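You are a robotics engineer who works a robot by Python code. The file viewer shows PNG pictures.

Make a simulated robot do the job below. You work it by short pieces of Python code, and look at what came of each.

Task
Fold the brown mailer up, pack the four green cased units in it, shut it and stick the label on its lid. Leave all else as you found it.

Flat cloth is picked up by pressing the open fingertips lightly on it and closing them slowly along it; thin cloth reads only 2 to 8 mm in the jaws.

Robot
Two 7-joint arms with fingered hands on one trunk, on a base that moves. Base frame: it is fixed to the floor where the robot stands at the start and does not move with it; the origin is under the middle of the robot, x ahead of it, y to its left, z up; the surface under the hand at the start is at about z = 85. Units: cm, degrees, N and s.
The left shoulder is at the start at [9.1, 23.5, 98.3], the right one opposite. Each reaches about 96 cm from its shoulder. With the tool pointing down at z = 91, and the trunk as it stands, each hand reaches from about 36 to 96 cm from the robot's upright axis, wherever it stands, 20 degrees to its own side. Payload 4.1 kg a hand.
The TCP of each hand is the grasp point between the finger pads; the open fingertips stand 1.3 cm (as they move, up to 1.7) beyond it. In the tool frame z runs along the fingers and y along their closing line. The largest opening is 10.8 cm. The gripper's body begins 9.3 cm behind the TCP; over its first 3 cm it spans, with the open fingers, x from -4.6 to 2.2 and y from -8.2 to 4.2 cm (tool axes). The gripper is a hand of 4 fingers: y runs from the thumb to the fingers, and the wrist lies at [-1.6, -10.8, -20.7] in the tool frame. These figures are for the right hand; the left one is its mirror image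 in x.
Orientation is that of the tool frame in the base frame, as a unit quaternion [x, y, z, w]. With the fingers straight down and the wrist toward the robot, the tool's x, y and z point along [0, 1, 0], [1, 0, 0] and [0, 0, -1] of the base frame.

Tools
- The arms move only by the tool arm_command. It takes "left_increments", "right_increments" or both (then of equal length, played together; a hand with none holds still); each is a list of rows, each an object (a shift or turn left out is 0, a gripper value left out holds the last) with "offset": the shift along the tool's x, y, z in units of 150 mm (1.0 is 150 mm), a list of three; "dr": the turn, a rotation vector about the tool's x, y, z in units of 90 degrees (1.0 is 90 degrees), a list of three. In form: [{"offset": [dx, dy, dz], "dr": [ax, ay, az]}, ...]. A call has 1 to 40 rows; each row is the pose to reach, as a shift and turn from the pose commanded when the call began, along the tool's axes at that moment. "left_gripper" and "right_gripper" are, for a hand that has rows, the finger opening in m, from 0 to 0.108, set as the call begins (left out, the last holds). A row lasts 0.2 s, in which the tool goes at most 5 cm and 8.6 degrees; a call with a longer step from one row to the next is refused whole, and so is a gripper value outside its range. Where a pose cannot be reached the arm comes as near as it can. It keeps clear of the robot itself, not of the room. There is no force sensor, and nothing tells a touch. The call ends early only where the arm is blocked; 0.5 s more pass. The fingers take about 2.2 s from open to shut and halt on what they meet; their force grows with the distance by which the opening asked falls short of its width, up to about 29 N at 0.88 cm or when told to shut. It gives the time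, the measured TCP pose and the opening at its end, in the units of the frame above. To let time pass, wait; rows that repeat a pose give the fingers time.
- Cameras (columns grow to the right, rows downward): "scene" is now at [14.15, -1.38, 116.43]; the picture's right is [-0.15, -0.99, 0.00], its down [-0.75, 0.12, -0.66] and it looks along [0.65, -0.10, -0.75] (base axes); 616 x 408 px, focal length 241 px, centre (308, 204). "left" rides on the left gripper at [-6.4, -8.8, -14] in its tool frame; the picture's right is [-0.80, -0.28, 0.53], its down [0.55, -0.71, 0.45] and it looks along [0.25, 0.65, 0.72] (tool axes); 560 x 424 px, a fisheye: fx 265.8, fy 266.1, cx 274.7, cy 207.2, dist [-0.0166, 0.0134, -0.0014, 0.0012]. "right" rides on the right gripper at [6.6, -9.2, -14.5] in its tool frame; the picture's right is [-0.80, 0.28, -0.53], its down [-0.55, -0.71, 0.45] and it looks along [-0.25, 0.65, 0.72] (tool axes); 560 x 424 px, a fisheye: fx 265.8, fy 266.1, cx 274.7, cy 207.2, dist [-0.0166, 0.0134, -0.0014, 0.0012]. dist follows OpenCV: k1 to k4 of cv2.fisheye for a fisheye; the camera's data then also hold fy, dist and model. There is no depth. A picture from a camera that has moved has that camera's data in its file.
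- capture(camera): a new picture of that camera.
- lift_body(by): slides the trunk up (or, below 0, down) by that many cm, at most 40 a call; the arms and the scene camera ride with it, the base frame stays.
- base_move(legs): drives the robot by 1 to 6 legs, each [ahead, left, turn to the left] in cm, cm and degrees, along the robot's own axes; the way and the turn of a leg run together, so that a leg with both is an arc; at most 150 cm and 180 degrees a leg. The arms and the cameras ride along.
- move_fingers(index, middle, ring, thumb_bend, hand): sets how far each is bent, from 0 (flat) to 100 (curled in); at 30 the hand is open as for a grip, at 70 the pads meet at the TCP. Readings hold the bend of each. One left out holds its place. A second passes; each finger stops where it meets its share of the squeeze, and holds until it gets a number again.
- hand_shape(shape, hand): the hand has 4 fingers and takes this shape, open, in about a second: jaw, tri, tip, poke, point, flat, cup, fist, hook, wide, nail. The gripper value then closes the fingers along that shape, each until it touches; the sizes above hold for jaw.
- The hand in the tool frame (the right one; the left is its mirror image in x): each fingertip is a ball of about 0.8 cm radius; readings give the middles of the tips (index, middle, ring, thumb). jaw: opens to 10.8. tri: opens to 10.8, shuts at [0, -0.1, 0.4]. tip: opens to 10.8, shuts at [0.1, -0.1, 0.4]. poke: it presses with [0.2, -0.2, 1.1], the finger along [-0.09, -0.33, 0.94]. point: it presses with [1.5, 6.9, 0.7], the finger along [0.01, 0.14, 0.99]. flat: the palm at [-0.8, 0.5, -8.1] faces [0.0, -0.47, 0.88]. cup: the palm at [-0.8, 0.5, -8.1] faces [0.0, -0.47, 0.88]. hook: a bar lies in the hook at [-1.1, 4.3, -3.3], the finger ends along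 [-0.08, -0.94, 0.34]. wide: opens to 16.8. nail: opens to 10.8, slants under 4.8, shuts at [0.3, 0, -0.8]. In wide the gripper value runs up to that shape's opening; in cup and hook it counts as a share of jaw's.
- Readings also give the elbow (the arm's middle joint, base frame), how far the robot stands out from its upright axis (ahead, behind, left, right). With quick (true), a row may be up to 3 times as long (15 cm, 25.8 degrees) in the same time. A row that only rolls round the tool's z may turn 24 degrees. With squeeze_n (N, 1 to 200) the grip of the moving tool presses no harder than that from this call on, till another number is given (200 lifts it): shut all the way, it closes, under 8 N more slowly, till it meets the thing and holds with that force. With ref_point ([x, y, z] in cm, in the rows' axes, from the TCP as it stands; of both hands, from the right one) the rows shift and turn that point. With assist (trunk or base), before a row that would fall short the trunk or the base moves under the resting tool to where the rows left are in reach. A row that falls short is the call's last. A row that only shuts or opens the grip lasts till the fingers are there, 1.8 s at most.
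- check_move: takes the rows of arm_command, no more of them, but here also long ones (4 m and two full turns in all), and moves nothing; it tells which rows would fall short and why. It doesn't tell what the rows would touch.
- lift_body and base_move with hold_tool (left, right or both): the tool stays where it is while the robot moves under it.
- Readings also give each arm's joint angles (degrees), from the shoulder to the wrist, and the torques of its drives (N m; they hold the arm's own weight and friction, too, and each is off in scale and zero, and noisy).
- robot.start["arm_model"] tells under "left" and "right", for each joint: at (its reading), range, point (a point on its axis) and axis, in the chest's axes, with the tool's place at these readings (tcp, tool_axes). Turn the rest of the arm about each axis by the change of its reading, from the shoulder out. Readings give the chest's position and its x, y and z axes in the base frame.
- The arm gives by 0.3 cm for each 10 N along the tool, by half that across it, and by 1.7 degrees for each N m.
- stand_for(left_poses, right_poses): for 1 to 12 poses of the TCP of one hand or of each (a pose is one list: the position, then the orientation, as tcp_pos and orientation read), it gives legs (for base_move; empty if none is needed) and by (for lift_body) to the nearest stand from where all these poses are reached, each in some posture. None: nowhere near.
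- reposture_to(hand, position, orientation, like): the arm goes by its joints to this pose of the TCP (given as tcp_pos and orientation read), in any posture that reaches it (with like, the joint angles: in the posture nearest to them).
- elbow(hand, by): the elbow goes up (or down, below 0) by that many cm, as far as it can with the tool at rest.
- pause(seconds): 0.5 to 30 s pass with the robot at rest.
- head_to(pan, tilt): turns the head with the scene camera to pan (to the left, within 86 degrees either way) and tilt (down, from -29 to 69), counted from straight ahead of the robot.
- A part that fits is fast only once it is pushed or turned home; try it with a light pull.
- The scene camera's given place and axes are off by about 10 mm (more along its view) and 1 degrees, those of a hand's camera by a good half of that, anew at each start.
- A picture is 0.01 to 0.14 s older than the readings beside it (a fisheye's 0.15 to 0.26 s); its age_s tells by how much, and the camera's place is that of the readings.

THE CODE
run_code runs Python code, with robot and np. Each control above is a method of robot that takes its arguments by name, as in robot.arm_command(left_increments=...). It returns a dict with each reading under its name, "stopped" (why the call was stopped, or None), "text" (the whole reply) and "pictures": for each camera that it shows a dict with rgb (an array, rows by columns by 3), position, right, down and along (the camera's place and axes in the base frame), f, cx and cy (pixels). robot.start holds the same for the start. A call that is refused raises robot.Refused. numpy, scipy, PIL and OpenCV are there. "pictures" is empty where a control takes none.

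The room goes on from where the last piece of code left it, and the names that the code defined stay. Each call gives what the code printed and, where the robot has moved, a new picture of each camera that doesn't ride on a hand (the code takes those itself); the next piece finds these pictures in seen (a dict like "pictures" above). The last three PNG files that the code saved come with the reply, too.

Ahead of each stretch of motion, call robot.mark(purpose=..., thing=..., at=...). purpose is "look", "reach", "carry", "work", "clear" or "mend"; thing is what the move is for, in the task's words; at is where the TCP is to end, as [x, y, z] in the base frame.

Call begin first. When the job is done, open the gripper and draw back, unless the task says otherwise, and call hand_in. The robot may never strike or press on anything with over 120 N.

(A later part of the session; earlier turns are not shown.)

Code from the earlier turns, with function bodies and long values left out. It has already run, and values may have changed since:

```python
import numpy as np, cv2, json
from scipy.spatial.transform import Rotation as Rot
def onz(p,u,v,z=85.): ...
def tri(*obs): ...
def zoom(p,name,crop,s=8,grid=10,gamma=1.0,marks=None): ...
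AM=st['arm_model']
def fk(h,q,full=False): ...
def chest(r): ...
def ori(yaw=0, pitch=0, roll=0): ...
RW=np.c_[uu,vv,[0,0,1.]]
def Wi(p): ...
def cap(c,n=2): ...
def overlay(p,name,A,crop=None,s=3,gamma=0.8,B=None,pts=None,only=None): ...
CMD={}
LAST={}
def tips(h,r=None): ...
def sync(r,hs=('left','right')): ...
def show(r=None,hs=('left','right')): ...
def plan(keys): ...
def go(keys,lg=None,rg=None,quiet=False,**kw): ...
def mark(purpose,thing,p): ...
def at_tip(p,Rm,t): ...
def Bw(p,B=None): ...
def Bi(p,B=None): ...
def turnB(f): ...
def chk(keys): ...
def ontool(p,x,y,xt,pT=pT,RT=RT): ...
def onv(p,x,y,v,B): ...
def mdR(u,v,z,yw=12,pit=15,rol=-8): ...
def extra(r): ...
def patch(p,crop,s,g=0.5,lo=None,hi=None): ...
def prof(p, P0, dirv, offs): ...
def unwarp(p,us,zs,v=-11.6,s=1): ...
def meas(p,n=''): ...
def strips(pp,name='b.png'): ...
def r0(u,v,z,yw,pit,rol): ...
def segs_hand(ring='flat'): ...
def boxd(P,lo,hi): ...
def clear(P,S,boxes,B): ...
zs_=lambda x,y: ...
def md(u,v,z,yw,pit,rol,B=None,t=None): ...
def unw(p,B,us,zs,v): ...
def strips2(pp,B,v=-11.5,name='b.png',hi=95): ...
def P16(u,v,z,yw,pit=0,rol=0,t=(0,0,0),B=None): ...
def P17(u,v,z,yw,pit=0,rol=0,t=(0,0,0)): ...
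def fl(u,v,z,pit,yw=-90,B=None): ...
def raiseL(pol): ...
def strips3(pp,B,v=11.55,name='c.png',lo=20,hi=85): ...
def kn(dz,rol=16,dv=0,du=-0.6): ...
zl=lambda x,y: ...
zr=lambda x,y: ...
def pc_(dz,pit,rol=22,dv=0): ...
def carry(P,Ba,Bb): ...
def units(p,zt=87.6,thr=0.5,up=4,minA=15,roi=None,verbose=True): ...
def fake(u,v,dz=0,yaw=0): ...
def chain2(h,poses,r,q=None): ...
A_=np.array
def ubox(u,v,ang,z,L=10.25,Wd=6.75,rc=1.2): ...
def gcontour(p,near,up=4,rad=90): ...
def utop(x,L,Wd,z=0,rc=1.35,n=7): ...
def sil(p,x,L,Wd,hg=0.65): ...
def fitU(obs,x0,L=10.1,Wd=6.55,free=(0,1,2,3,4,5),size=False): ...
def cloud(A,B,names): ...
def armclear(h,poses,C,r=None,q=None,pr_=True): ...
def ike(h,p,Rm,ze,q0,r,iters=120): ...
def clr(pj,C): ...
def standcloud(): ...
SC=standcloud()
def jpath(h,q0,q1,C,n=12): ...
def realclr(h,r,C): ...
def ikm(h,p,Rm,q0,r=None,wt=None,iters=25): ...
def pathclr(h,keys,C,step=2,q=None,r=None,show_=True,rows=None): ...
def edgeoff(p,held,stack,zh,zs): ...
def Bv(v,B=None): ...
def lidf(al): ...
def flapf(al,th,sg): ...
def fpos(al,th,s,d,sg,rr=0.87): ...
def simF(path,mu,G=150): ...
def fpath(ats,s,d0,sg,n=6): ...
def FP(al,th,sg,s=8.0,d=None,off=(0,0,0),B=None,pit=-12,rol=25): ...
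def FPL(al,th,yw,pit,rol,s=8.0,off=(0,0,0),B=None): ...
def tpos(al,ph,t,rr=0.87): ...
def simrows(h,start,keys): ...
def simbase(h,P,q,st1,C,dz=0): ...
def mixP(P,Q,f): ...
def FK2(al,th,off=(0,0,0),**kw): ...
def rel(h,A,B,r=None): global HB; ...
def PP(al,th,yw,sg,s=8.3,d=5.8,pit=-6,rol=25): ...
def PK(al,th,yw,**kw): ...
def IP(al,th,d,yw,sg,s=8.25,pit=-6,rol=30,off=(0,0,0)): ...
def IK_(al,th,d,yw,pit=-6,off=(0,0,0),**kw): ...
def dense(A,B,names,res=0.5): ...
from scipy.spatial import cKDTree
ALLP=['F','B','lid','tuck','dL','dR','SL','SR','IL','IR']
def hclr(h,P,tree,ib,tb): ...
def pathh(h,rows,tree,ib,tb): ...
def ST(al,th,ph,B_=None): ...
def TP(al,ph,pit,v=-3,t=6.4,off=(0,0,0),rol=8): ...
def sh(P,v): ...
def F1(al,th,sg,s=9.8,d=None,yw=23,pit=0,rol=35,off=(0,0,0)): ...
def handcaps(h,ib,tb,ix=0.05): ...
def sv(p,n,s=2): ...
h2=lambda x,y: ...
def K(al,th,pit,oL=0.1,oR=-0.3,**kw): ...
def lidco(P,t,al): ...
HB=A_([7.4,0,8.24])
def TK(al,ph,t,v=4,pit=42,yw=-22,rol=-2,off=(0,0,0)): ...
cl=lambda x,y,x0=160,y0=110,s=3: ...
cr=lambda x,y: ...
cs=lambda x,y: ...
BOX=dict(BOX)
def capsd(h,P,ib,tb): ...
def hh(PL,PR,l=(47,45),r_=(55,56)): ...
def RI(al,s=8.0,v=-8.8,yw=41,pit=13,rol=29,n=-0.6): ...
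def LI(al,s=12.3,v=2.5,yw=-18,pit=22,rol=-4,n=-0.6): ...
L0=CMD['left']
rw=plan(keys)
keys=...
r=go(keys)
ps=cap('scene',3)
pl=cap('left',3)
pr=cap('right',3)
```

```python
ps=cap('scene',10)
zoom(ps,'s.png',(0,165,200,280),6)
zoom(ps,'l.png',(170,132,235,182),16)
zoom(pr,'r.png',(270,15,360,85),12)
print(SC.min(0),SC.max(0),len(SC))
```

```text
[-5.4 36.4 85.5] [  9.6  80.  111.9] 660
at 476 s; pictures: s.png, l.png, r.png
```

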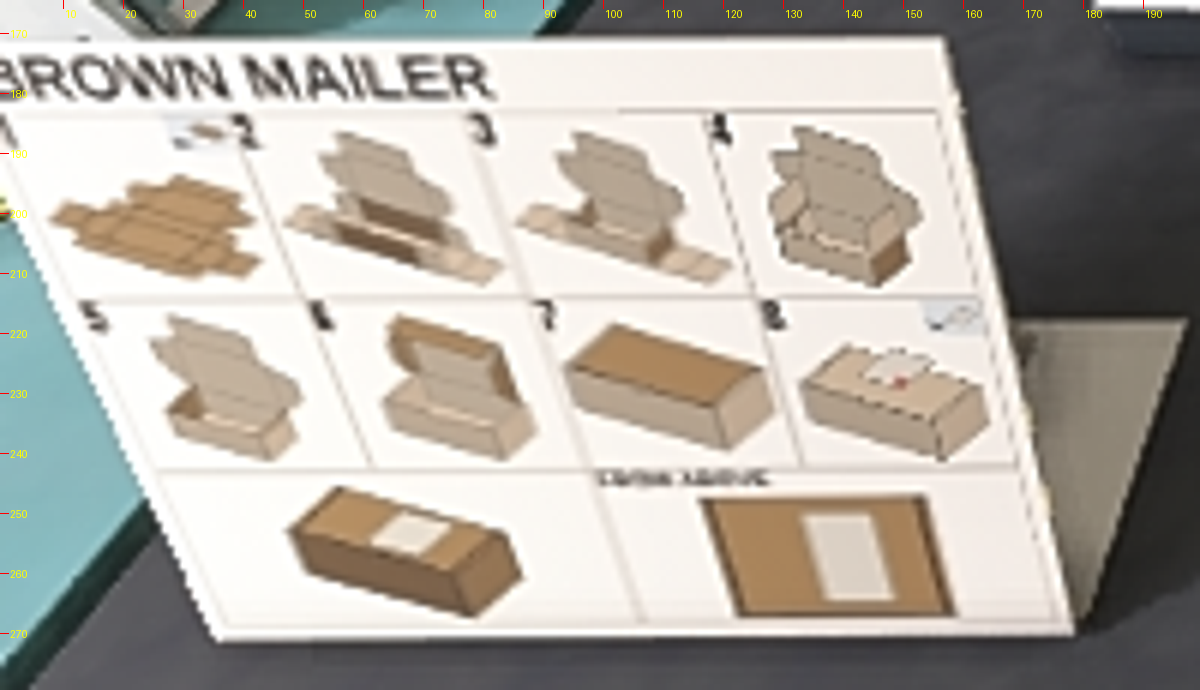

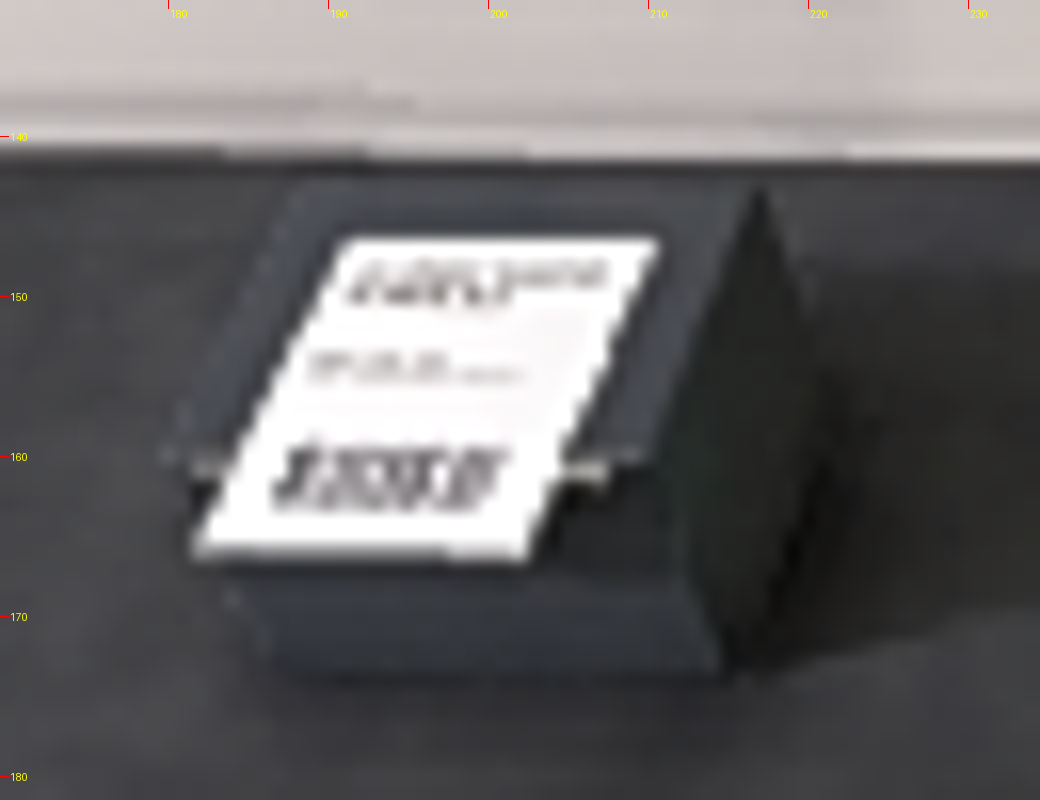

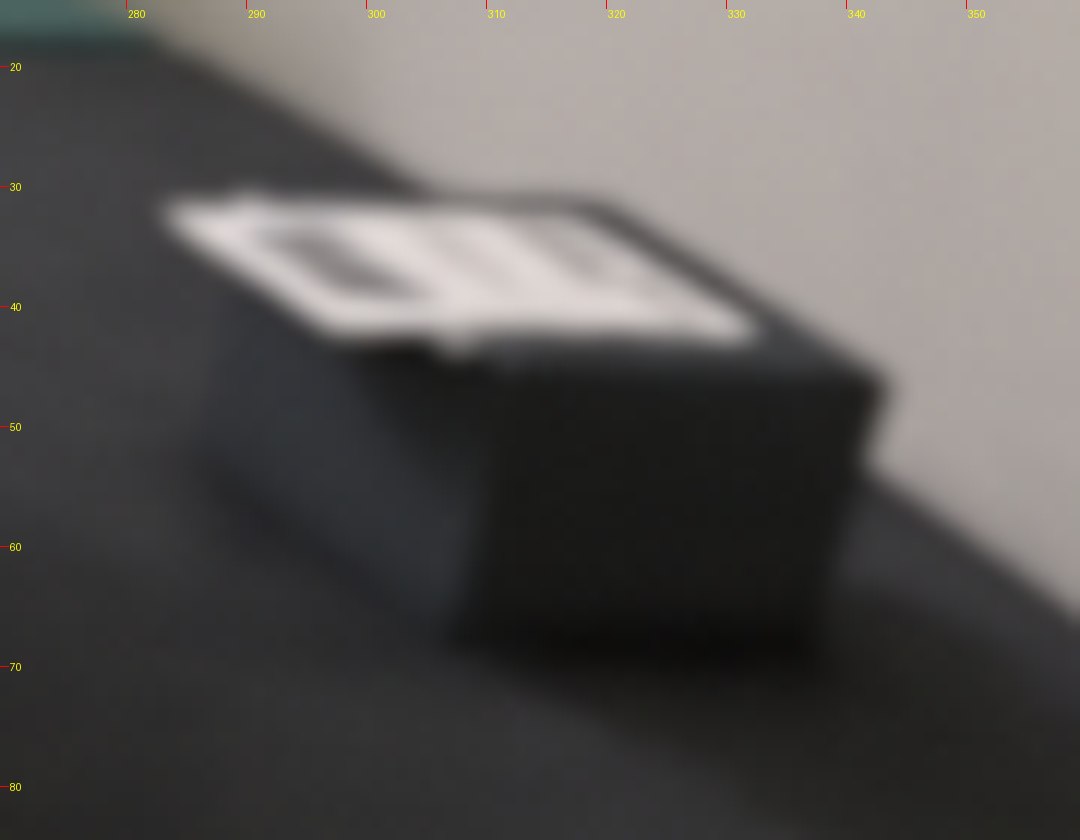

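```python
print('plate corner',Wi(onz(pr,*h2(452,152),85.4)),Wi(onz(ps,197.5,217.7,85.4)),Wi(onz(pl,*h2(274,681),85.4)))
print('support foot',Wi(onz(pr,*h2(420,122),85.5)),Wi(onz(pl,*h2(224,718),85.5)),Wi(onz(pr,*h2(312,148),85.5)))
for x,y in[(159,333),(140,335),(390,338)]: print('leg',Wi(onz(ps,x,y,1)).round())
print('base front',Wi(onz(ps,282,366,30)).round(),Wi(onz(ps,329,366,30)).round())
zoom(pr,'r.png',(110,0,240,105),8);zoom(pl,'l.png',(40,320,160,424),8)
X,res=tri((ps,181.2,166.2),(pr,282.5,32.2));print(Wi(X),res)
X,res=tri((ps,202.3,166.5),(pr,296.5,42.3));print(Wi(X),res)
X,res=tri((ps,210.8,146.3),(pr,333.3,42.5));print(Wi(X),res)
print(AM['left']['range'],AM['right']['range'])
```

```text
plate corner [13.35 36.58 85.4 ] [13.9  36.72 85.4 ] [13.23 36.37 85.4 ]
support foot [12.26 46.26 85.5 ] [13.02 45.4  85.5 ] [-2.03 44.59 85.5 ]
leg [-7. 82.  1.]
leg [-8. 92.  1.]
leg [ -8. -49.   1.]
base front [-24.   8.  30.] [-24. -12.  30.]
[32.23 45.77 92.63] [0.06, 0.06]
[32.03 37.83 92.65] [0.17, 0.17]
[43.78 37.67 92.92] [0.15, 0.15]
[[-66.0, 170.0], [-23.0, 147.0], [-147.0, 147.0], [2.0, 144.0], [-164.0, 164.0], [-115.0, 115.0], [-172.0, 172.0]] [[-66.0, 170.0], [-23.0, 147.0], [-147.0, 147.0], [2.0, 144.0], [-164.0, 164.0], [-115.0, 115.0], [-172.0, 172.0]]
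at 476 s; pictures: r.png, l.png
```

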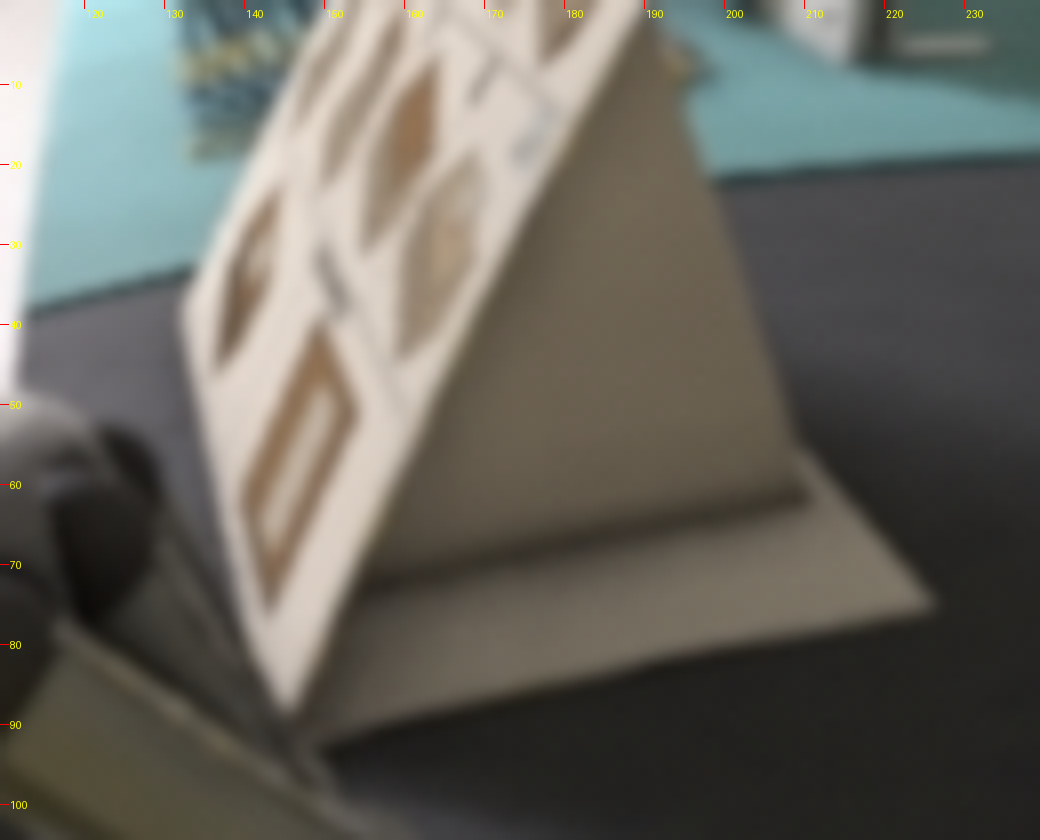

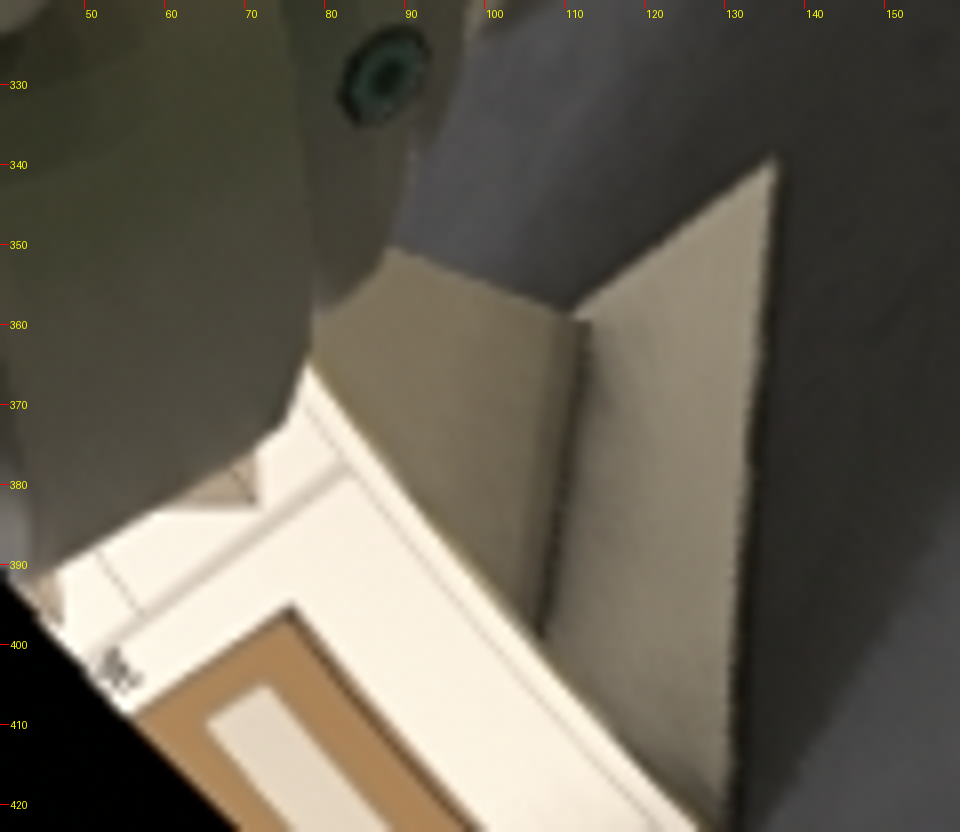

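```python
sup=A_([[u,45.5,z] for z in np.arange(85.5,106,2) for u in np.arange(-5.4+0.56*(z-85.3),13-0.3*(z-85.3),2)]+[[u,36.4,85.5] for u in range(-4,14,2)])
SC2=np.vstack([SC,sup])
Rv=lambda ax,d:Rot.from_euler(ax,d,degrees=True).as_matrix()
def UD(yaw,tau=0): return ori(yaw+180,-(90-tau),0)
tC=A_([0.05,-0.05,0.35])
def pickP(yaw,v=41.2,u=33.4,z=92.65,tau=0): return at_tip([u,v,z],UD(yaw,tau),tC)
def placeP(yaw,tilt=22,dv=-0.6):
    Rm=Rv('z',BOX['yaw'])@Rv('y',tilt)@UD(yaw)
    far=Bw([5.6,-2+dv,8.2],BOX);p=far-Rv('z',BOX['yaw'])@Rv('y',tilt)@A_([10.4,0,0])
    return at_tip(p,Rm,tC)
rng_=np.random.default_rng(0)
def sols(h,P,r,zes,n=8):
    lo,hi=np.array(AM[h]['range']).T;out=[]
    for ze in zes:
        for k in range(n):
            q0=A_([40,30,-60,80,0,0,0])+rng_.uniform(-1,1,7)*[30,20,50,20,150,80,160]
            q,e,pj=ike(h,P[0],P[1],ze,q0,r,iters=60)
            if e<0.1 and not any(np.abs(q-o[0]).max()<12 for o in out): out.append((q,pj))
    return out
import time
t0=time.time()
for yaw in(35,):
    for nm,P in(('pick',pickP(yaw)),('place',placeP(yaw))):
        for q,pj in sols('left',P,LAST['r'],(105,118,135),n=6): print(nm,yaw,q.round(),'elb',pj[3].round(),'wr',pj[5].round(),clr(pj,SC2))
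print(time.time()-t0)
```

```text
pick 35 [ 36.   4.  31.  59. 148.  42.  26.] elb [-17.  24. 107.] wr [ 17.  28. 103.] [4.8 6.6 8.7]
pick 35 [  37.    8.    1.   43.  -37.  -43. -117.] elb [-16.  25. 108.] wr [ 17.  28. 103.] [5.8 7.4 8.7]
pick 35 [  65.  -10.  115.   43. -139.   -5. -119.] elb [ -9.  13. 118.] wr [ 17.  28. 103.] [ 8.9 16.2  8.7]
pick 35 [ 50.  37. -81.  54.  10. -52. -71.] elb [-12.  38. 118.] wr [ 17.  28. 103.] [-0.5  3.2  8.7]
pick 35 [  79.   25. -145.   40. -116.   31.  120.] elb [ -3.  28. 130.] wr [ 17.  28. 103.] [4.4 7.5 8.7]
pick 35 [  66.  -10.  122.   48. -162.   -0. -101.] elb [ -9.  12. 118.] wr [ 17.  28. 103.] [ 8.8 16.   8.7]
pick 35 [  76.   32. -145.   59.   34.  -39.  -30.] elb [ -5.  33. 129.] wr [ 17.  28. 103.] [1.4 4.4 8.7]
place 35 [  70.    5.  -97.  104.   56. -113.  -31.] elb [ -6.  15. 122.] wr [-13. -17. 114.] [32.3 20.9 49. ]
place 35 [  93.   -2. -110.   82. -103.   87.  138.] elb [ -5.   7. 135.] wr [-13. -17. 114.] [39.8 32.8 49. ]
place 35 [  93.    0. -114.  106.   75.  -89.  -20.] elb [ -5.   8. 135.] wr [-13. -17. 114.] [38.6 31.5 49. ]
2.9103002548217773
at 476 s; pictures: none, as the robot has not moved
```

```python
for (bu,bv,dz,by) in[(-47,30,0,0),(-47,22,0,10)]:
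    rf=fake(bu,bv,dz,by);print(bu,bv,dz,by)
    for yaw in(35,):
        for nm,P in(('pick',pickP(yaw)),('place',placeP(yaw))):
            for q,pj in sols('right',P,rf,(105,118,132),n=5): print(' ',nm,yaw,q.round(),'sh',pj[1].round(),'elb',pj[3].round(),'wr',pj[5].round(),clr(pj,SC2))
```

```text
-47 30 0 0
  pick 35 [ 38. -16. -11.  50.   5. -35. 170.] sh [-39.   6. 137.] elb [-17.  20. 109.] wr [ 15.  30. 103.] [3.7 8.6 5.8]
  pick 35 [  40.   -6.  -33.   51.   11.  -32. -170.] sh [-39.   6. 137.] elb [-15.  15. 108.] wr [ 15.  30. 103.] [ 5.1 10.9  5.8]
  pick 35 [  39.  -12.    8.   44. -160.   34.  -41.] sh [-39.   6. 137.] elb [-15.  17. 109.] wr [ 15.  31. 103.] [ 5.4 11.5  5.8]
  pick 35 [  59.   10.  -70.   40. -130.   17.   19.] sh [-38.   6. 138.] elb [ -5.   8. 118.] wr [ 15.  30. 103.] [ 6.5 17.1  5.8]
  place 35 [  86.   85. -137.  128.  162.   10.  112.] sh [-38.   7. 138.] elb [-21. -27. 145.] wr [-15. -15. 114.] [51.8 62.3 47.2]
  place 35 [ -17.   73.  -20.  134.   60.  -41. -170.] sh [-41.   6. 137.] elb [-44. -30. 124.] wr [-15. -15. 114.] [51.8 67.7 47.2]
  place 35 [  79.   87. -130.  118. -142.   -1.   54.] sh [-38.   7. 138.] elb [-23. -28. 144.] wr [-15. -15. 114.] [51.8 64.4 47.2]
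  place 35 [  0.  86. -42. 113. -81.  22. -25.] sh [-40.   6. 137.] elb [-38. -32. 132.] wr [-15. -15. 114.] [51.8 70.4 47.2]
-47 22 0 10
  pick 35 [  38.   -7.  -26.   51.   -1.  -33. -163.] sh [-35.  -0. 137.] elb [-13.  13. 108.] wr [ 15.  30. 103.] [ 5.5 11.8  5.8]
  pick 35 [  43.    4.  -50.   52.    3.  -31. -137.] sh [-35.   0. 137.] elb [ -9.   8. 109.] wr [ 15.  30. 103.] [ 6.3 15.1  5.8]
  pick 35 [ 39. -21.   6.  49.  -8. -34. 170.] sh [-35.  -0. 137.] elb [-16.  19. 109.] wr [ 15.  30. 103.] [3.7 8.8 5.8]
  pick 35 [ 60.  15. -96.  52.   1. -24. -84.] sh [-34.   0. 138.] elb [ -1.   5. 118.] wr [ 15.  31. 103.] [ 6.5 18.1  5.8]
  pick 35 [  58.   14.  -66.   45. -150.   24.   41.] sh [-34.   0. 138.] elb [ -1.   5. 118.] wr [ 15.  30. 103.] [ 6.5 17.9  5.8]
  pick 35 [  81.    7. -145.   48.  -17.  -18.  -12.] sh [-34.   1. 138.] elb [  1.  12. 128.] wr [ 15.  31. 103.] [ 6.3 14.5  5.8]
  place 35 [ -31.   60.  -12.  142.   44.  -50. -162.] sh [-37.  -0. 137.] elb [-43. -34. 119.] wr [-15. -15. 114.] [51.8 68.3 47.2]
  place 35 [ -25.   26.   22.  124. -118.   82.  -27.] sh [-37.  -0. 137.] elb [-47. -20. 105.] wr [-15. -15. 114.] [51.8 60.6 47.2]
  place 35 [  80.   87. -137.  139.  162.   27.  114.] sh [-34.   1. 138.] elb [-13. -31. 144.] wr [-15. -15. 114.] [51.8 62.  47.2]
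  place 35 [ -25.   79.  -30.  140.   26.  -31. -137.] sh [-37.  -0. 137.] elb [-36. -38. 129.] wr [-15. -15. 114.] [51.8 70.8 47.2]
  place 35 [ -29.   57.    2.  123. -110.   51.  -10.] sh [-37.  -0. 137.] elb [-42. -34. 118.] wr [-15. -15. 114.] [51.8 69.7 47.2]
  place 35 [ -15.   86.  -27.  124. -114.   23.   13.] sh [-36.  -0. 137.] elb [-31. -38. 132.] wr [-15. -15. 114.] [51.8 71.2 47.2]
  place 35 [ -17.   86.  -43.  137.   11.  -24. -120.] sh [-37.  -0. 137.] elb [-32. -38. 132.] wr [-15. -15. 114.] [51.8 71.  47.2]
at 476 s; pictures: none, as the robot has not moved
```

```python
print('floor things',[Wi(onz(pr,*h2(x,y),0)).round() for x,y in[(20,268),(100,150),(60,400)]])
r=LAST['r'];cp,cR=chest(r);print(Wi(cp),np.degrees(np.arctan2(*(RW.T@cR[:,0])[[1,0]])))
dB=A_([3,31.4,0])
Pg=pickP(35,v=41.6,u=33.3)
Ppp=(Pg[0]+[-5.5,-11,5.5]-dB,Pg[1])
qe,e,pj=ike('right',*Ppp,120,[60,15,-96,52,1,-24,-84],r);print(qe.round(),e,pj[3].round())
def fkw(h,q,r):
    cp,cR=chest(r);pt,Rc=fk(h,q,True)[:2];return Wi(cp+cR@pt),RW.T@cR@Rc
q0=A_(r['right_joint angles']);N=12
PP=[fkw('right',q0+(qe-q0)*f,r) for f in np.linspace(0,1,N+1)]
for P in PP: print(P[0].round(1),(P[1][:,2]).round(2),(P[0]+P[1]@A_([6.6,-9.2,-14.5])).round())
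```

```text
floor things [array([-142.,  208.,    0.]), array([-118.,  317.,   -0.]), array([-99., 111.,   0.])]
[-49.23  -1.33 136.47] -0.4035242081969942
[ 56.  34. -89.  86.   2. -31. -99.] 3.929687679417675e-14 [-10. -39. 120.]
[ -1.  -13.   98.3] [-0.34  0.23 -0.91] [ -7. -18. 115.]
[  1.3 -12.8  96.9] [-0.18  0.11 -0.98] [ -7. -19. 112.]
[  3.9 -12.4  95.8] [ 0.02  0.03 -1.  ] [ -6. -19. 110.]
[  6.7 -11.8  95. ] [ 0.22 -0.02 -0.98] [ -4. -20. 108.]
[  9.5 -11.   94.6] [ 0.42 -0.03 -0.91] [ -2. -20. 106.]
[12.3 -9.9 94.5] [ 0.59 -0.01 -0.81] [  1. -20. 104.]
[14.9 -8.7 94.8] [ 0.74  0.03 -0.67] [  3. -20. 103.]
[17.3 -7.4 95.3] [ 0.84  0.1  -0.53] [  6. -20. 103.]
[19.4 -6.1 96. ] [ 0.91  0.18 -0.38] [  9. -20. 103.]
[21.1 -4.7 96.7] [ 0.93  0.28 -0.24] [ 12. -19. 104.]
[22.5 -3.4 97.3] [ 0.92  0.38 -0.13] [ 14. -18. 105.]
[23.6 -2.1 97.8] [ 0.88  0.48 -0.05] [ 15. -16. 106.]
[24.5 -1.  98.1] [0.82 0.57 0.  ] [ 16. -15. 107.]
at 476 s; pictures: none, as the robot has not moved
```

```python
A0=ST(-1,90,90,B_=92.4);treeC=cKDTree(dense(A0,BOX,ALLP))
N=26
e0=CMD['right'][0]-fkw('right',q0,r)[0]
PR=[]
for f in np.linspace(0,1,N+1)[1:]:
    p,Rm=fkw('right',q0+(qe-q0)*f,r);PR.append((p+e0*(1-f)+[0,0,7*np.sin(np.pi*f**0.8)],Rm))
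PR[-1]=Ppp
Lrest=(A_([-17,22,101.]),ori(-68,40,0))
L0=CMD['left']
keys=[]
for i,P in enumerate(PR):
    f=min(1,(i+1)/12);f=f*f*(3-2*f)*0.5+f*0.5
    PL=mixP(L0,Lrest,f);PL=(PL[0]+[0,0,2.5*np.sin(np.pi*f)],PL[1])
    keys.append({'L':PL,'R':P,'a':8.5,'s':4.9})
rw=plan(keys);print(len(rw['right']),chk(keys))
print(pathh('right',rw['right'],treeC,56,56));print(pathh('left',rw['left'],treeC,47,47))
print(pathclr('right',keys,SC2,step=4));print(pathclr('left',keys,SC2,step=6))
# after the base move
rf=fake(-49.6+3,-1.4+31.4)
cR_,qR=pathclr('right',keys,SC2,show_=False);cL_,qL=pathclr('left',keys,SC2,show_=False)
for f in(0.5,0.75,1):
    rf=fake(-49.6+3*f,-1.4+31.4*f)
    print(f,pathclr('left',None,SC2,q=qL,r=rf,rows=[(Lrest[0]+dB*f,Lrest[1])],show_=False)[0],pathclr('right',None,SC2,q=qR,r=rf,rows=[(Ppp[0]+dB*f,Ppp[1])],show_=False)[0])
rows=simrows('right',(Ppp[0]+dB,Ppp[1]),[(Pg[0]+[-3.5,-4,0],Pg[1]),Pg,(Pg[0]+[-3,0,8],Pg[1])])
print(pathclr('right',None,SC2,q=qR,r=rf,rows=rows,step=1))
```

```text
26 OK
{'itip': (np.float64(4.1), 0), 'ishaft': (np.float64(5.4), 0), 'ttip': (np.float64(4.4), 0), 'tshaft': (np.float64(6.1), 0), 'curl': (np.float64(5.5), 23), 'palm': (np.float64(4.2), 24), 'wrist': (np.float64(7.2), 25), 'cam': (np.float64(12.4), 25)}
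{'itip': (np.float64(3.7), 0), 'ishaft': (np.float64(5.2), 0), 'ttip': (np.float64(4.2), 0), 'tshaft': (np.float64(5.6), 0), 'curl': (np.float64(6.5), 0), 'palm': (np.float64(11.0), 0), 'wrist': (np.float64(13.4), 0), 'cam': (np.float64(18.5), 11)}
[  0. -13.  99.] [  83.   60. -122.  119.   31.   -7.   73.] e0.0 elb [-11. -49. 140.] fore,elb,wr,cam,hand [58.8 76.4 54.3 54.1 42.6]
[  5. -12. 101.] [  87.   57. -123.  115.   18.   -8.   59.] e0.0 elb [-10. -47. 142.] fore,elb,wr,cam,hand [56.4 74.6 51.9 54.5 40.7]
[ 10. -11. 101.] [  88.   53. -123.  110.    4.   -9.   45.] e0.0 elb [ -8. -45. 142.] fore,elb,wr,cam,hand [53.9 72.3 49.3 54.5 39.1]
[ 15.  -9. 102.] [  88.   48. -123.  103.  -10.  -11.   31.] e0.0 elb [ -7. -42. 141.] fore,elb,wr,cam,hand [51.1 69.5 46.8 54.1 37.1]
[ 19.  -6. 101.] [  88.   42. -125.   95.  -23.  -14.   19.] e0.0 elb [ -5. -39. 140.] fore,elb,wr,cam,hand [48.5 66.2 44.4 53.3 36.4]
[ 22.  -4. 100.] [  89.   34. -131.   87.  -33.  -20.    7.] e0.0 elb [ -3. -34. 139.] fore,elb,wr,cam,hand [46.1 61.9 42.4 51.8 36.5]
[24. -1. 99.] [  92.   24. -142.   80.  -35.  -29.   -4.] e0.0 elb [ -2. -28. 138.] fore,elb,wr,cam,hand [44.1 56.4 40.8 49.6 36. ]
[24. -1. 98.] [  92.   21. -146.   78.  -34.  -31.   -8.] e0.0 elb [ -2. -26. 138.] fore,elb,wr,cam,hand [43.6 54.9 40.5 48.9 36.1]
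(array([43.6, 54.9, 40.5, 48.9, 36. ]), array([  92.17,   20.92, -145.5 ,   78.17,  -33.59,  -30.63,   -8.  ]))
[-9.  4. 97.] [ 19.  44. -81. 133. -34. -70.  82.] e0.0 elb [-29.  46. 109.] fore,elb,wr,cam,hand [25.6 22.4 30.1 39.5 29.1]
[-13.  15. 102.] [ -4.  72. -48. 129. -76.  -8. 121.] e0.0 elb [-42.  58. 122.] fore,elb,wr,cam,hand [26.9 33.9 23.4 31.9 22.5]
[-17.  22. 101.] [-28.  51.  -9. 116. -52.  48.  81.] e0.0 elb [-55.  52. 115.] fore,elb,wr,cam,hand [23.6 39.3 20.5 28.2 18.2]
[-17.  22. 101.] [-28.  51.  -9. 116. -52.  48.  81.] e0.0 elb [-55.  52. 115.] fore,elb,wr,cam,hand [23.6 39.3 20.5 28.2 18.2]
[-17.  22. 101.] [-28.  51.  -9. 116. -52.  48.  81.] e0.0 elb [-55.  52. 115.] fore,elb,wr,cam,hand [23.6 39.3 20.5 28.2 18.2]
[-17.  22. 101.] [-28.  51.  -9. 116. -52.  48.  81.] e0.0 elb [-55.  52. 115.] fore,elb,wr,cam,hand [23.6 39.3 20.5 28.2 18.2]
(array([23.6, 22.4, 20.5, 28.2, 18.2]), array([-27.75,  51.38,  -9.15, 116.02, -52.35,  47.92,  81.07]))
0.5 [22.3 38.  19.2 26.9 13.6] [27.9 39.9 25.1 33.8 22.7]
0.75 [21.6 37.4 18.6 26.2 12.8] [20.1 32.6 17.5 26.5 16.4]
1 [21.  36.7 17.9 25.6 12.1] [12.3 25.6 10.3 19.7 12. ]
[28. 33. 96.] [  90.   17. -145.   73.  -32.  -29.   -8.] e0.0 elb [  1.   7. 136.] fore,elb,wr,cam,hand [10.2 22.8  8.9 18.5 10.3]
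[29. 35. 94.] [  87.   14. -145.   67.  -31.  -27.   -8.] e0.0 elb [  1.   9. 133.] fore,elb,wr,cam,hand [ 8.4 20.   7.5 17.6  8.4]
[29. 37. 93.] [  84.   10. -144.   60.  -30.  -24.   -8.] e0.0 elb [ -0.  11. 130.] fore,elb,wr,cam,hand [ 6.9 17.3  6.2 17.   6.8]
[31. 39. 93.] [  82.    8. -142.   52.  -32.  -19.   -6.] e0.0 elb [ -1.  12. 129.] fore,elb,wr,cam,hand [ 6.3 15.7  5.6 17.1  8. ]
[33. 41. 93.] [  79.    6. -137.   42.  -37.  -12.   -5.] e0.0 elb [ -1.  13. 126.] fore,elb,wr,cam,hand [ 5.8 14.1  5.5 17.4  9.7]
[32. 41. 95.] [  86.    6. -143.   53.  -29.  -18.   -6.] e0.0 elb [ -0.  14. 131.] fore,elb,wr,cam,hand [ 4.4 15.1  3.7 15.5 10.1]
[31. 41. 98.] [  92.    7. -146.   61.  -25.  -21.   -6.] e0.0 elb [  0.  14. 135.] fore,elb,wr,cam,hand [ 2.9 16.7  2.2 13.8 11.3]
[ 30.  41. 101.] [  96.    9. -146.   68.  -21.  -24.   -8.] e0.0 elb [  0.  14. 138.] fore,elb,wr,cam,hand [ 1.8 18.6  1.1 12.4  9.1]
(array([ 1.8, 14.1,  1.1, 12.4,  6.8]), array([  96.12,    8.57, -146.  ,   68.31,  -21.33,  -23.72,   -7.69]))
at 476 s; pictures: scene
```

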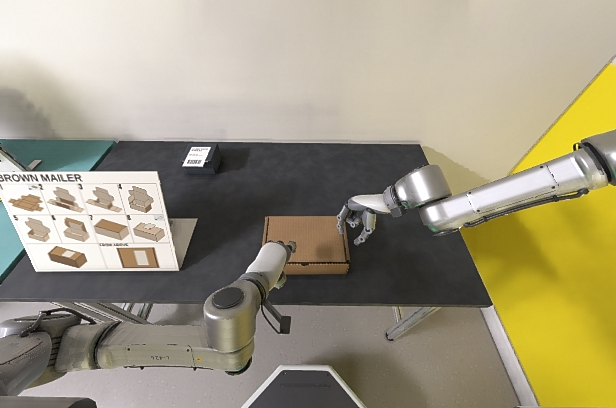

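```python
YW=48
Pg=pickP(YW,v=41.4,u=33.3)
Ppp=(Pg[0]+[-4.5,-11,5.5]-dB,Pg[1])
qe,e,pj=ike('right',*Ppp,122,[60,15,-96,52,1,-24,-84],r);print(qe.round(),e,pj[3].round())
PR=[]
for f in np.linspace(0,1,N+1)[1:]:
    p,Rm=fkw('right',q0+(qe-q0)*f,r);PR.append((p+e0*(1-f)+[0,0,7*np.sin(np.pi*f**0.8)],Rm))
PR[-1]=Ppp
Lrest=(A_([-16,20,101.]),ori(-60,35,0))
keys=[]
for i,P in enumerate(PR):
    f=min(1,(i+1)/12);f=f*f*(3-2*f)*0.5+f*0.5
    PL=mixP(L0,Lrest,f);PL=(PL[0]+[0,0,2.5*np.sin(np.pi*f)],PL[1])
    keys.append({'L':PL,'R':P,'a':8.5,'s':4.9})
rw=plan(keys);print(len(rw['right']),chk(keys))
print({k:float(v[0]) for k,v in pathh('right',rw['right'],treeC,56,56).items()})
cR_,qR=pathclr('right',keys,SC2,show_=False);cL_,qL=pathclr('left',keys,SC2,show_=False);print(qR.round(),qL.round())
for bv in(28,31.4):
    dB2=A_([4,bv,0]);rf=fake(-49.6+4,-1.4+bv)
    print(bv,pathclr('left',None,SC2,q=qL,r=rf,rows=[(Lrest[0]+dB2,Lrest[1])],show_=False)[0])
    Pl=placeP(YW,25,-0.4);mid=(A_([22,20,103.]),mixP(Pg,Pl,.3)[1])
    rows=simrows('right',(Ppp[0]+dB2,Ppp[1]),[(Pg[0]+[-3.5,-4,0],Pg[1]),Pg,(Pg[0]+[-4,0,8],Pg[1]),mid,(Pl[0]+[0,0,5],Pl[1]),Pl])
    print(pathclr('right',None,SC2,q=qR,r=rf,rows=rows,step=2))
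print(hclr('right',Pl,treeC,70,70),hclr('right',Pl,treeC,60,60))
```

```text
[  59.   36.  -91.   81.   11.  -14. -113.] 5.271782710853387e-14 [ -9. -40. 122.]
27 OK
{'itip': 3.6, 'ishaft': 4.9, 'ttip': 4.0, 'tshaft': 5.8, 'curl': 6.8, 'palm': 5.7, 'wrist': 8.2, 'cam': 13.7}
[  67.   35. -100.   68.  -62.   -0.  -31.] [-28.  55. -13. 122. -61.  32.  91.]
28 [22.2 36.3 18.4 25.7  9.6]
[30. 30. 96.] [  68.   30. -104.   64.  -60.   -2.  -29.] e0.0 elb [ -2.  -7. 125.] fore,elb,wr,cam,hand [17.2 32.2 15.3 24.1 13.7]
[30. 37. 93.] [  65.   19. -102.   51.  -60.   -2.  -30.] e0.0 elb [ -2.   0. 121.] fore,elb,wr,cam,hand [11.6 24.9 10.8 20.4  8.8]
[33. 41. 93.] [ 59.   8. -82.  33. -60.  10. -49.] e0.0 elb [ -5.   6. 117.] fore,elb,wr,cam,hand [10.6 19.7  9.9 20.8 10.6]
[30. 41. 98.] [  79.   15. -118.   54.  -59.   -5.  -10.] e0.0 elb [  1.   5. 129.] fore,elb,wr,cam,hand [ 7.2 21.6  6.5 16.9 11.5]
[ 28.  38. 101.] [  90.   20. -130.   69.  -51.  -14.   -6.] e0.0 elb [  2.   3. 136.] fore,elb,wr,cam,hand [ 9.2 25.9  7.1 16.8  9.1]
[ 26.  31. 102.] [  90.   30. -129.   80.  -56.  -14.   -6.] e0.0 elb [  1.  -3. 139.] fore,elb,wr,cam,hand [16.  32.9 12.5 21.3 12.4]
[ 23.  24. 103.] [  87.   42. -124.   87.  -67.   -9.   -4.] e0.0 elb [ -1. -11. 139.] fore,elb,wr,cam,hand [23.1 40.3 19.1 27.  16.6]
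[ 19.  17. 103.] [  80.   55. -114.   95.  -77.   -1.   -4.] e0.0 elb [ -5. -19. 138.] fore,elb,wr,cam,hand [29.6 47.6 25.2 32.1 20.1]
[ 14.  12. 103.] [  70.   67. -105.  104.  -77.    6.  -12.] e0.0 elb [-11. -26. 137.] fore,elb,wr,cam,hand [35.6 54.4 30.9 36.8 22.6]
[  8.   7. 103.] [ 58.  78. -96. 111. -69.  12. -26.] e0.0 elb [-18. -31. 136.] fore,elb,wr,cam,hand [41.9 61.  37.1 42.2 26.8]
[  3.   1. 103.] [ 45.  87. -87. 116. -58.  17. -42.] e0.0 elb [-26. -34. 137.] fore,elb,wr,cam,hand [48.3 67.1 43.4 47.9 32.1]
[ -3.  -4. 103.] [ 31.  97. -79. 119. -44.  20. -60.] e0.0 elb [-32. -35. 140.] fore,elb,wr,cam,hand [54.7 72.6 49.8 53.8 38.1]
[-3. -4. 98.] [ 27.  91. -80. 115. -43.  18. -65.] e0.0 elb [-31. -35. 136.] fore,elb,wr,cam,hand [53.8 71.2 49.  53.4 37.7]
(array([ 6.2, 19.7,  5.1, 15.3,  8.8]), array([ 27.28,  90.71, -79.74, 114.55, -43.14,  17.93, -64.84]))
31.4 [22.2 36.4 18.4 25.7  9.6]
[30. 33. 96.] [  67.   32. -101.   65.  -61.   -1.  -30.] e0.0 elb [ -2.  -4. 125.] fore,elb,wr,cam,hand [15.1 30.  13.4 22.4 12.7]
[30. 37. 93.] [ 62.  23. -98.  55. -62.  -0. -33.] e0.0 elb [ -3.   0. 121.] fore,elb,wr,cam,hand [11.6 25.  10.8 20.4  8.8]
[33. 41. 93.] [ 58.  13. -82.  39. -61.  10. -48.] e0.0 elb [ -4.   6. 117.] fore,elb,wr,cam,hand [10.6 19.8  9.9 20.8 10.6]
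[30. 41. 98.] [  78.   20. -115.   58.  -60.   -5.  -14.] e0.0 elb [  1.   5. 129.] fore,elb,wr,cam,hand [ 7.2 21.7  6.5 16.9 11.5]
[ 28.  38. 101.] [  87.   25. -127.   72.  -53.  -13.  -10.] e0.0 elb [  2.   3. 136.] fore,elb,wr,cam,hand [ 9.2 26.1  7.1 16.8  9.1]
[ 26.  31. 102.] [  86.   37. -124.   81.  -60.  -11.  -10.] e0.0 elb [  0.  -4. 137.] fore,elb,wr,cam,hand [16.  33.3 12.5 21.3 12.4]
[ 23.  24. 103.] [  78.   50. -112.   88.  -72.   -1.  -10.] e0.0 elb [ -4. -13. 136.] fore,elb,wr,cam,hand [23.1 41.1 19.1 27.  16.6]
[ 19.  17. 103.] [ 67.  61. -99.  95. -72.   7. -19.] e0.0 elb [ -9. -20. 134.] fore,elb,wr,cam,hand [29.6 48.3 25.2 32.1 20.1]
[ 14.  12. 103.] [ 60.  71. -94. 103. -68.  12. -27.] e0.0 elb [-15. -25. 134.] fore,elb,wr,cam,hand [35.6 54.6 30.9 36.8 22.6]
[  8.   7. 103.] [ 49.  81. -86. 109. -61.  16. -38.] e0.0 elb [-22. -29. 135.] fore,elb,wr,cam,hand [41.9 60.7 37.1 42.2 26.8]
[  3.   1. 103.] [ 36.  90. -79. 114. -50.  20. -53.] e0.0 elb [-28. -31. 137.] fore,elb,wr,cam,hand [48.3 66.5 43.4 47.9 32.1]
[ -3.  -4. 103.] [ 23.  99. -72. 117. -36.  24. -70.] e0.0 elb [-34. -32. 141.] fore,elb,wr,cam,hand [54.7 71.5 49.8 53.8 38.1]
[-3. -4. 98.] [ 20.  93. -73. 112. -37.  22. -73.] e0.0 elb [-33. -32. 136.] fore,elb,wr,cam,hand [53.8 70.2 49.  53.4 37.7]
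(array([ 6.2, 19.8,  5.1, 15.3,  8.8]), array([ 20.46,  92.53, -73.26, 111.76, -36.56,  22.06, -73.2 ]))
{'itip': np.float64(2.9), 'ishaft': np.float64(1.2), 'ttip': np.float64(4.5), 'tshaft': np.float64(6.3), 'curl': np.float64(3.8), 'palm': np.float64(3.4), 'wrist': np.float64(10.5), 'cam': np.float64(13.3)} {'itip': np.float64(1.8), 'ishaft': np.float64(0.8), 'ttip': np.float64(5.5), 'tshaft': np.float64(7.0), 'curl': np.float64(3.8), 'palm': np.float64(3.4), 'wrist': np.float64(10.5), 'cam': np.float64(13.3)}
at 476 s; pictures: scene
```

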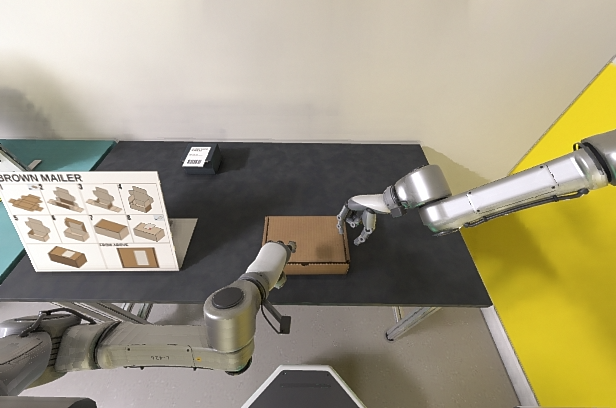

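```python
dB=A_([6,32,0.])
Ppp=(Pg[0]+[-4.5,-10,5.5]-dB,Pg[1])
qe,e,pj=ike('right',*Ppp,122,[60,15,-96,52,1,-24,-84],r)
PR=[]
for f in np.linspace(0,1,N+1)[1:]:
    p,Rm=fkw('right',q0+(qe-q0)*f,r);PR.append((p+e0*(1-f)+[0,0,7*np.sin(np.pi*f**0.8)],Rm))
PR[-1]=Ppp
Lrest=(A_([-18,19,101.]),ori(-60,35,0))
keys=[]
for i,P in enumerate(PR):
    f=min(1,(i+1)/12);f=f*f*(3-2*f)*0.5+f*0.5
    PL=mixP(L0,Lrest,f);PL=(PL[0]+[0,0,2.5*np.sin(np.pi*f)],PL[1])
    keys.append({'L':PL,'R':P,'a':8.5,'s':4.9})
rw=plan(keys);c=chk(keys);cc={k:float(v[0]) for k,v in pathh('right',rw['right'],treeC,56,56).items()};print(len(rw['right']),c,cc)
cL_,qL=pathclr('left',keys,SC2,show_=False);print(qL.round(),pathclr('left',None,SC2,q=qL,r=fake(-43.6,30.6),rows=[(Lrest[0]+dB,Lrest[1])],show_=False)[0])
if c=='OK' and min(cc.values())>3:
    mark('reach','label',Pg[0])
    r=go(keys)
    print(r['robot x, y, heading'],r['stands out'])
```

```text
26 OK {'itip': 4.2, 'ishaft': 5.1, 'ttip': 4.5, 'tshaft': 6.2, 'curl': 4.4, 'palm': 3.2, 'wrist': 7.2, 'cam': 12.9}
[  37.   89.  -96.  127. -122.  -29.  171.] [22.2 28.1 18.4 25.7  9.6]
t 482.4 stopped None
left tip p [-18.06  18.88 101.07] err [-0.06 -0.12  0.07] ang 0.5 gap 6.19 bend [47.0, 93.0, 95.0, 47.0]
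   tips [[-16.27, 15.93, 102.98], [-18.93, 22.18, 105.02], [-17.76, 23.75, 105.49], [-19.21, 21.6, 98.57]] 
   q [31.1, 90.2, -88.2, 128.7, -123.2, -26.4, 172.0] tq [6.83, 14.17, 5.22, 4.81, 0.75, -1.19, 0.14] elbow [-33.  60. 136.]
right tip p [22.6  -0.98 97.91] err [ 0.07 -0.16 -0.19] ang 0.3 gap 3.65 bend [56.0, 93.0, 95.0, 57.0]
   tips [[22.89, -0.66, 95.21], [18.52, -4.2, 98.29], [16.57, -3.62, 98.6], [22.6, -0.65, 100.62]] 
   q [77.3, 35.5, -118.0, 76.5, -58.1, -12.8, -21.3] tq [24.14, 7.42, 8.66, -1.79, 0.5, -0.88, -0.15] elbow [ -5. -37. 131.]
[-9.67, 1.66, -8.5] [73.5, 28.9, 69.4, 43.5]
at 482 s; pictures: scene
```

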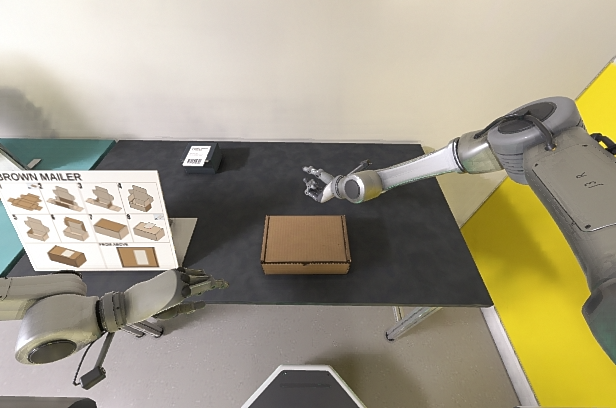

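```python
ps0=cap('scene',5); pr0=cap('right',3); pl0=cap('left',3)
r0=LAST['r']
mark('reach','label',Ppp[0]+dB)
r=robot.base_move(legs=[[6,32,0]]);LAST['r']=r;sync(r,['left','right']);show(r);print(r['robot x, y, heading'],Wi(chest(r)[0]))
print(realclr('right',r,SC2),realclr('left',r,SC2))
ps=cap('scene',5); pr=cap('right',4)
sv(ps,'s.png');sv(pr,'r.png')
```

```text
t 485.3 stopped None
left tip p [-11.59  50.67 101.03] err [0. 0. 0.] ang 0.0 gap 6.19 bend [47.0, 93.0, 95.0, 47.0]
   tips [[-9.81, 47.71, 102.93], [-12.46, 53.95, 105.0], [-11.29, 55.51, 105.47], [-12.74, 53.41, 98.54]] 
   q [31.0, 90.1, -88.2, 128.7, -123.2, -26.4, 171.8] tq [5.77, 13.81, 4.43, 4.94, 0.71, -1.09, -0.03] elbow [-27.  92. 135.]
right tip p [28.88 30.83 97.98] err [0. 0. 0.] ang 0.0 gap 3.65 bend [56.0, 93.0, 95.0, 57.0]
   tips [[29.17, 31.15, 95.28], [24.79, 27.64, 98.38], [22.84, 28.23, 98.7], [28.89, 31.18, 100.69]] 
   q [77.8, 35.4, -118.8, 76.9, -57.5, -13.2, -21.5] tq [24.26, 7.23, 8.72, -2.13, 0.45, -0.85, -0.14] elbow [  2.  -5. 132.]
[1.49, 32.42, -8.7] [-42.63  30.79 136.25]
[16.1 31.5 13.9] [22.2 28.3 18.4]
at 485 s; pictures: scene, s.png, r.png
```

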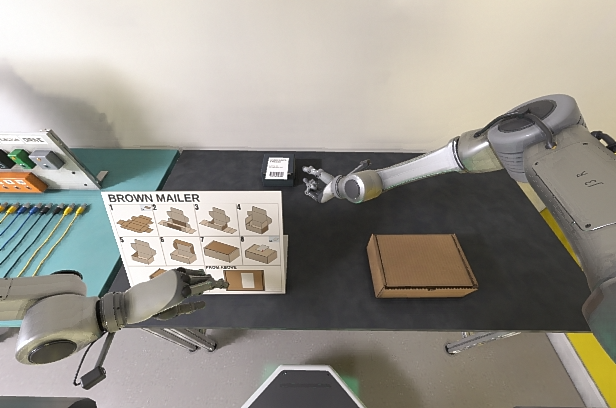

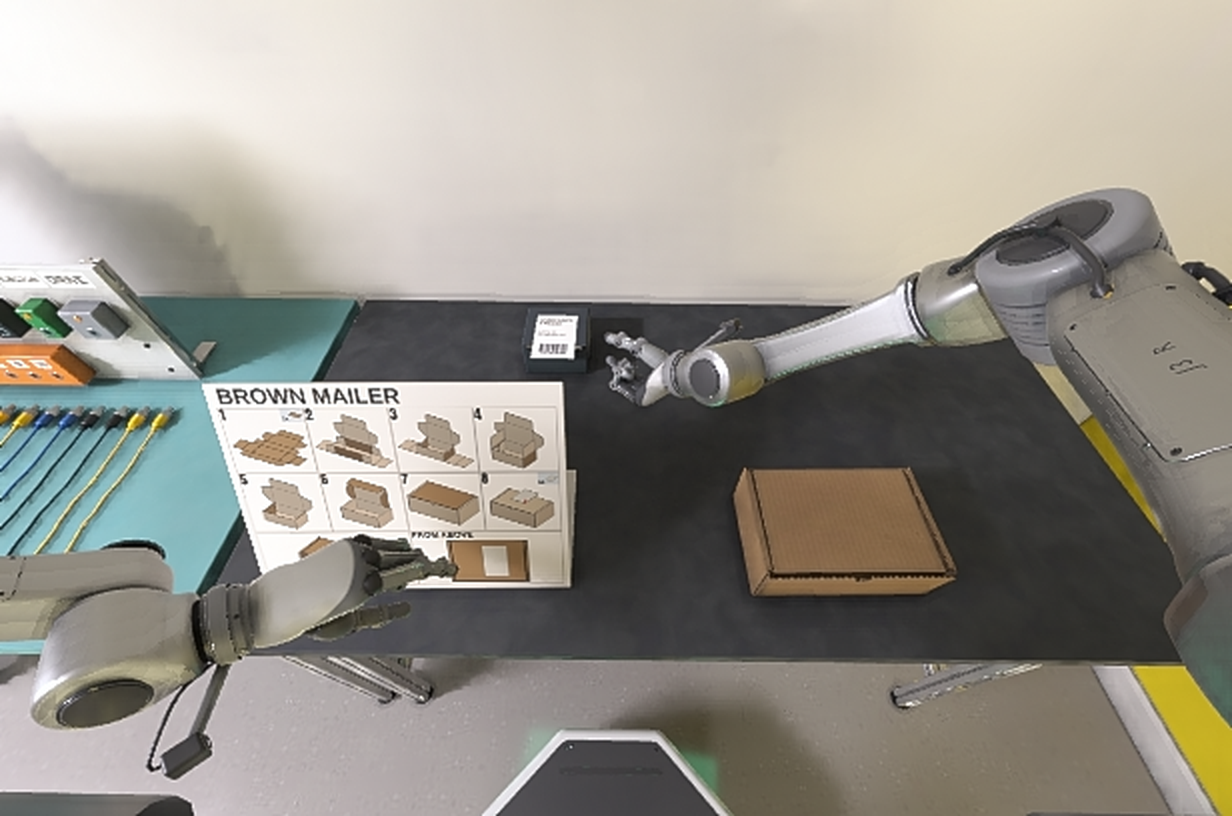

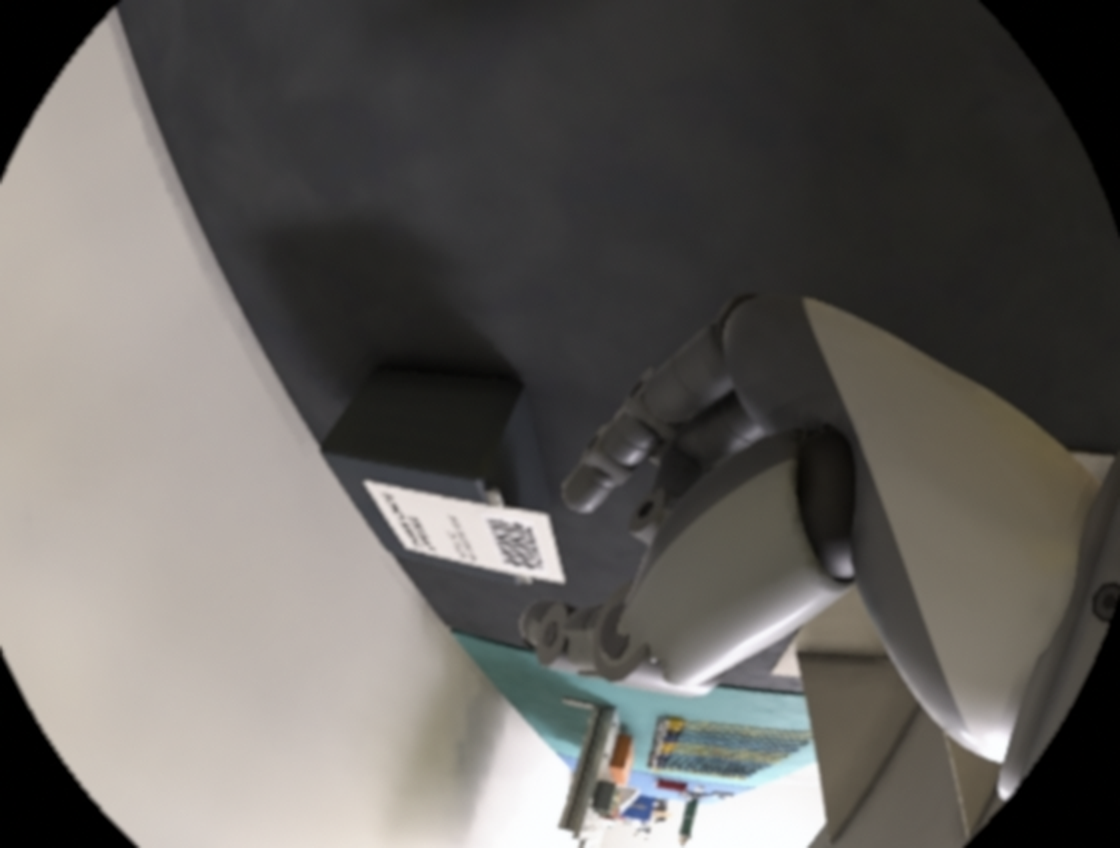

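```python
zoom(pr,'r.png',(150,170,300,310),7);zoom(ps,'s.png',(255,145,305,195),16)
def labelquad(p,box,thr=None):
    x0,y0,x1,y1=box;g=p['rgb'][y0:y1,x0:x1].astype(np.float32).mean(2);s=8
    G=cv2.resize(g,None,fx=s,fy=s,interpolation=cv2.INTER_CUBIC);thr=thr or (np.percentile(G,97)+np.percentile(G,20))/2
    m=(G>thr).astype(np.uint8);cs_,_=cv2.findContours(m,cv2.RETR_EXTERNAL,cv2.CHAIN_APPROX_NONE);c=max(cs_,key=cv2.contourArea)[:,0]
    return (c+.5)/s-.5+[x0,y0]
cR1=labelquad(pr,(175,232,290,296));cS1=labelquad(ps,(260,152,296,184))
for p,c in((pr,cR1),(ps,cS1)):
  for z in(92.3,92.65,93):
    X=A_([Wi(onz(p,x,y,z)) for x,y in c[::6]]);print(z,np.percentile(X[:,0],[4,96]).round(2),np.percentile(X[:,1],[8,92]).round(2))
```

```text
92.3 [32.09 43.82] [37.51 45.51]
92.65 [31.9  43.33] [36.95 44.75]
93 [31.71 42.85] [36.39 43.99]
92.3 [32.93 44.68] [37.9  45.72]
92.65 [32.58 44.27] [37.85 45.63]
93 [32.23 43.85] [37.81 45.54]
at 485 s; pictures: r.png, s.png
```

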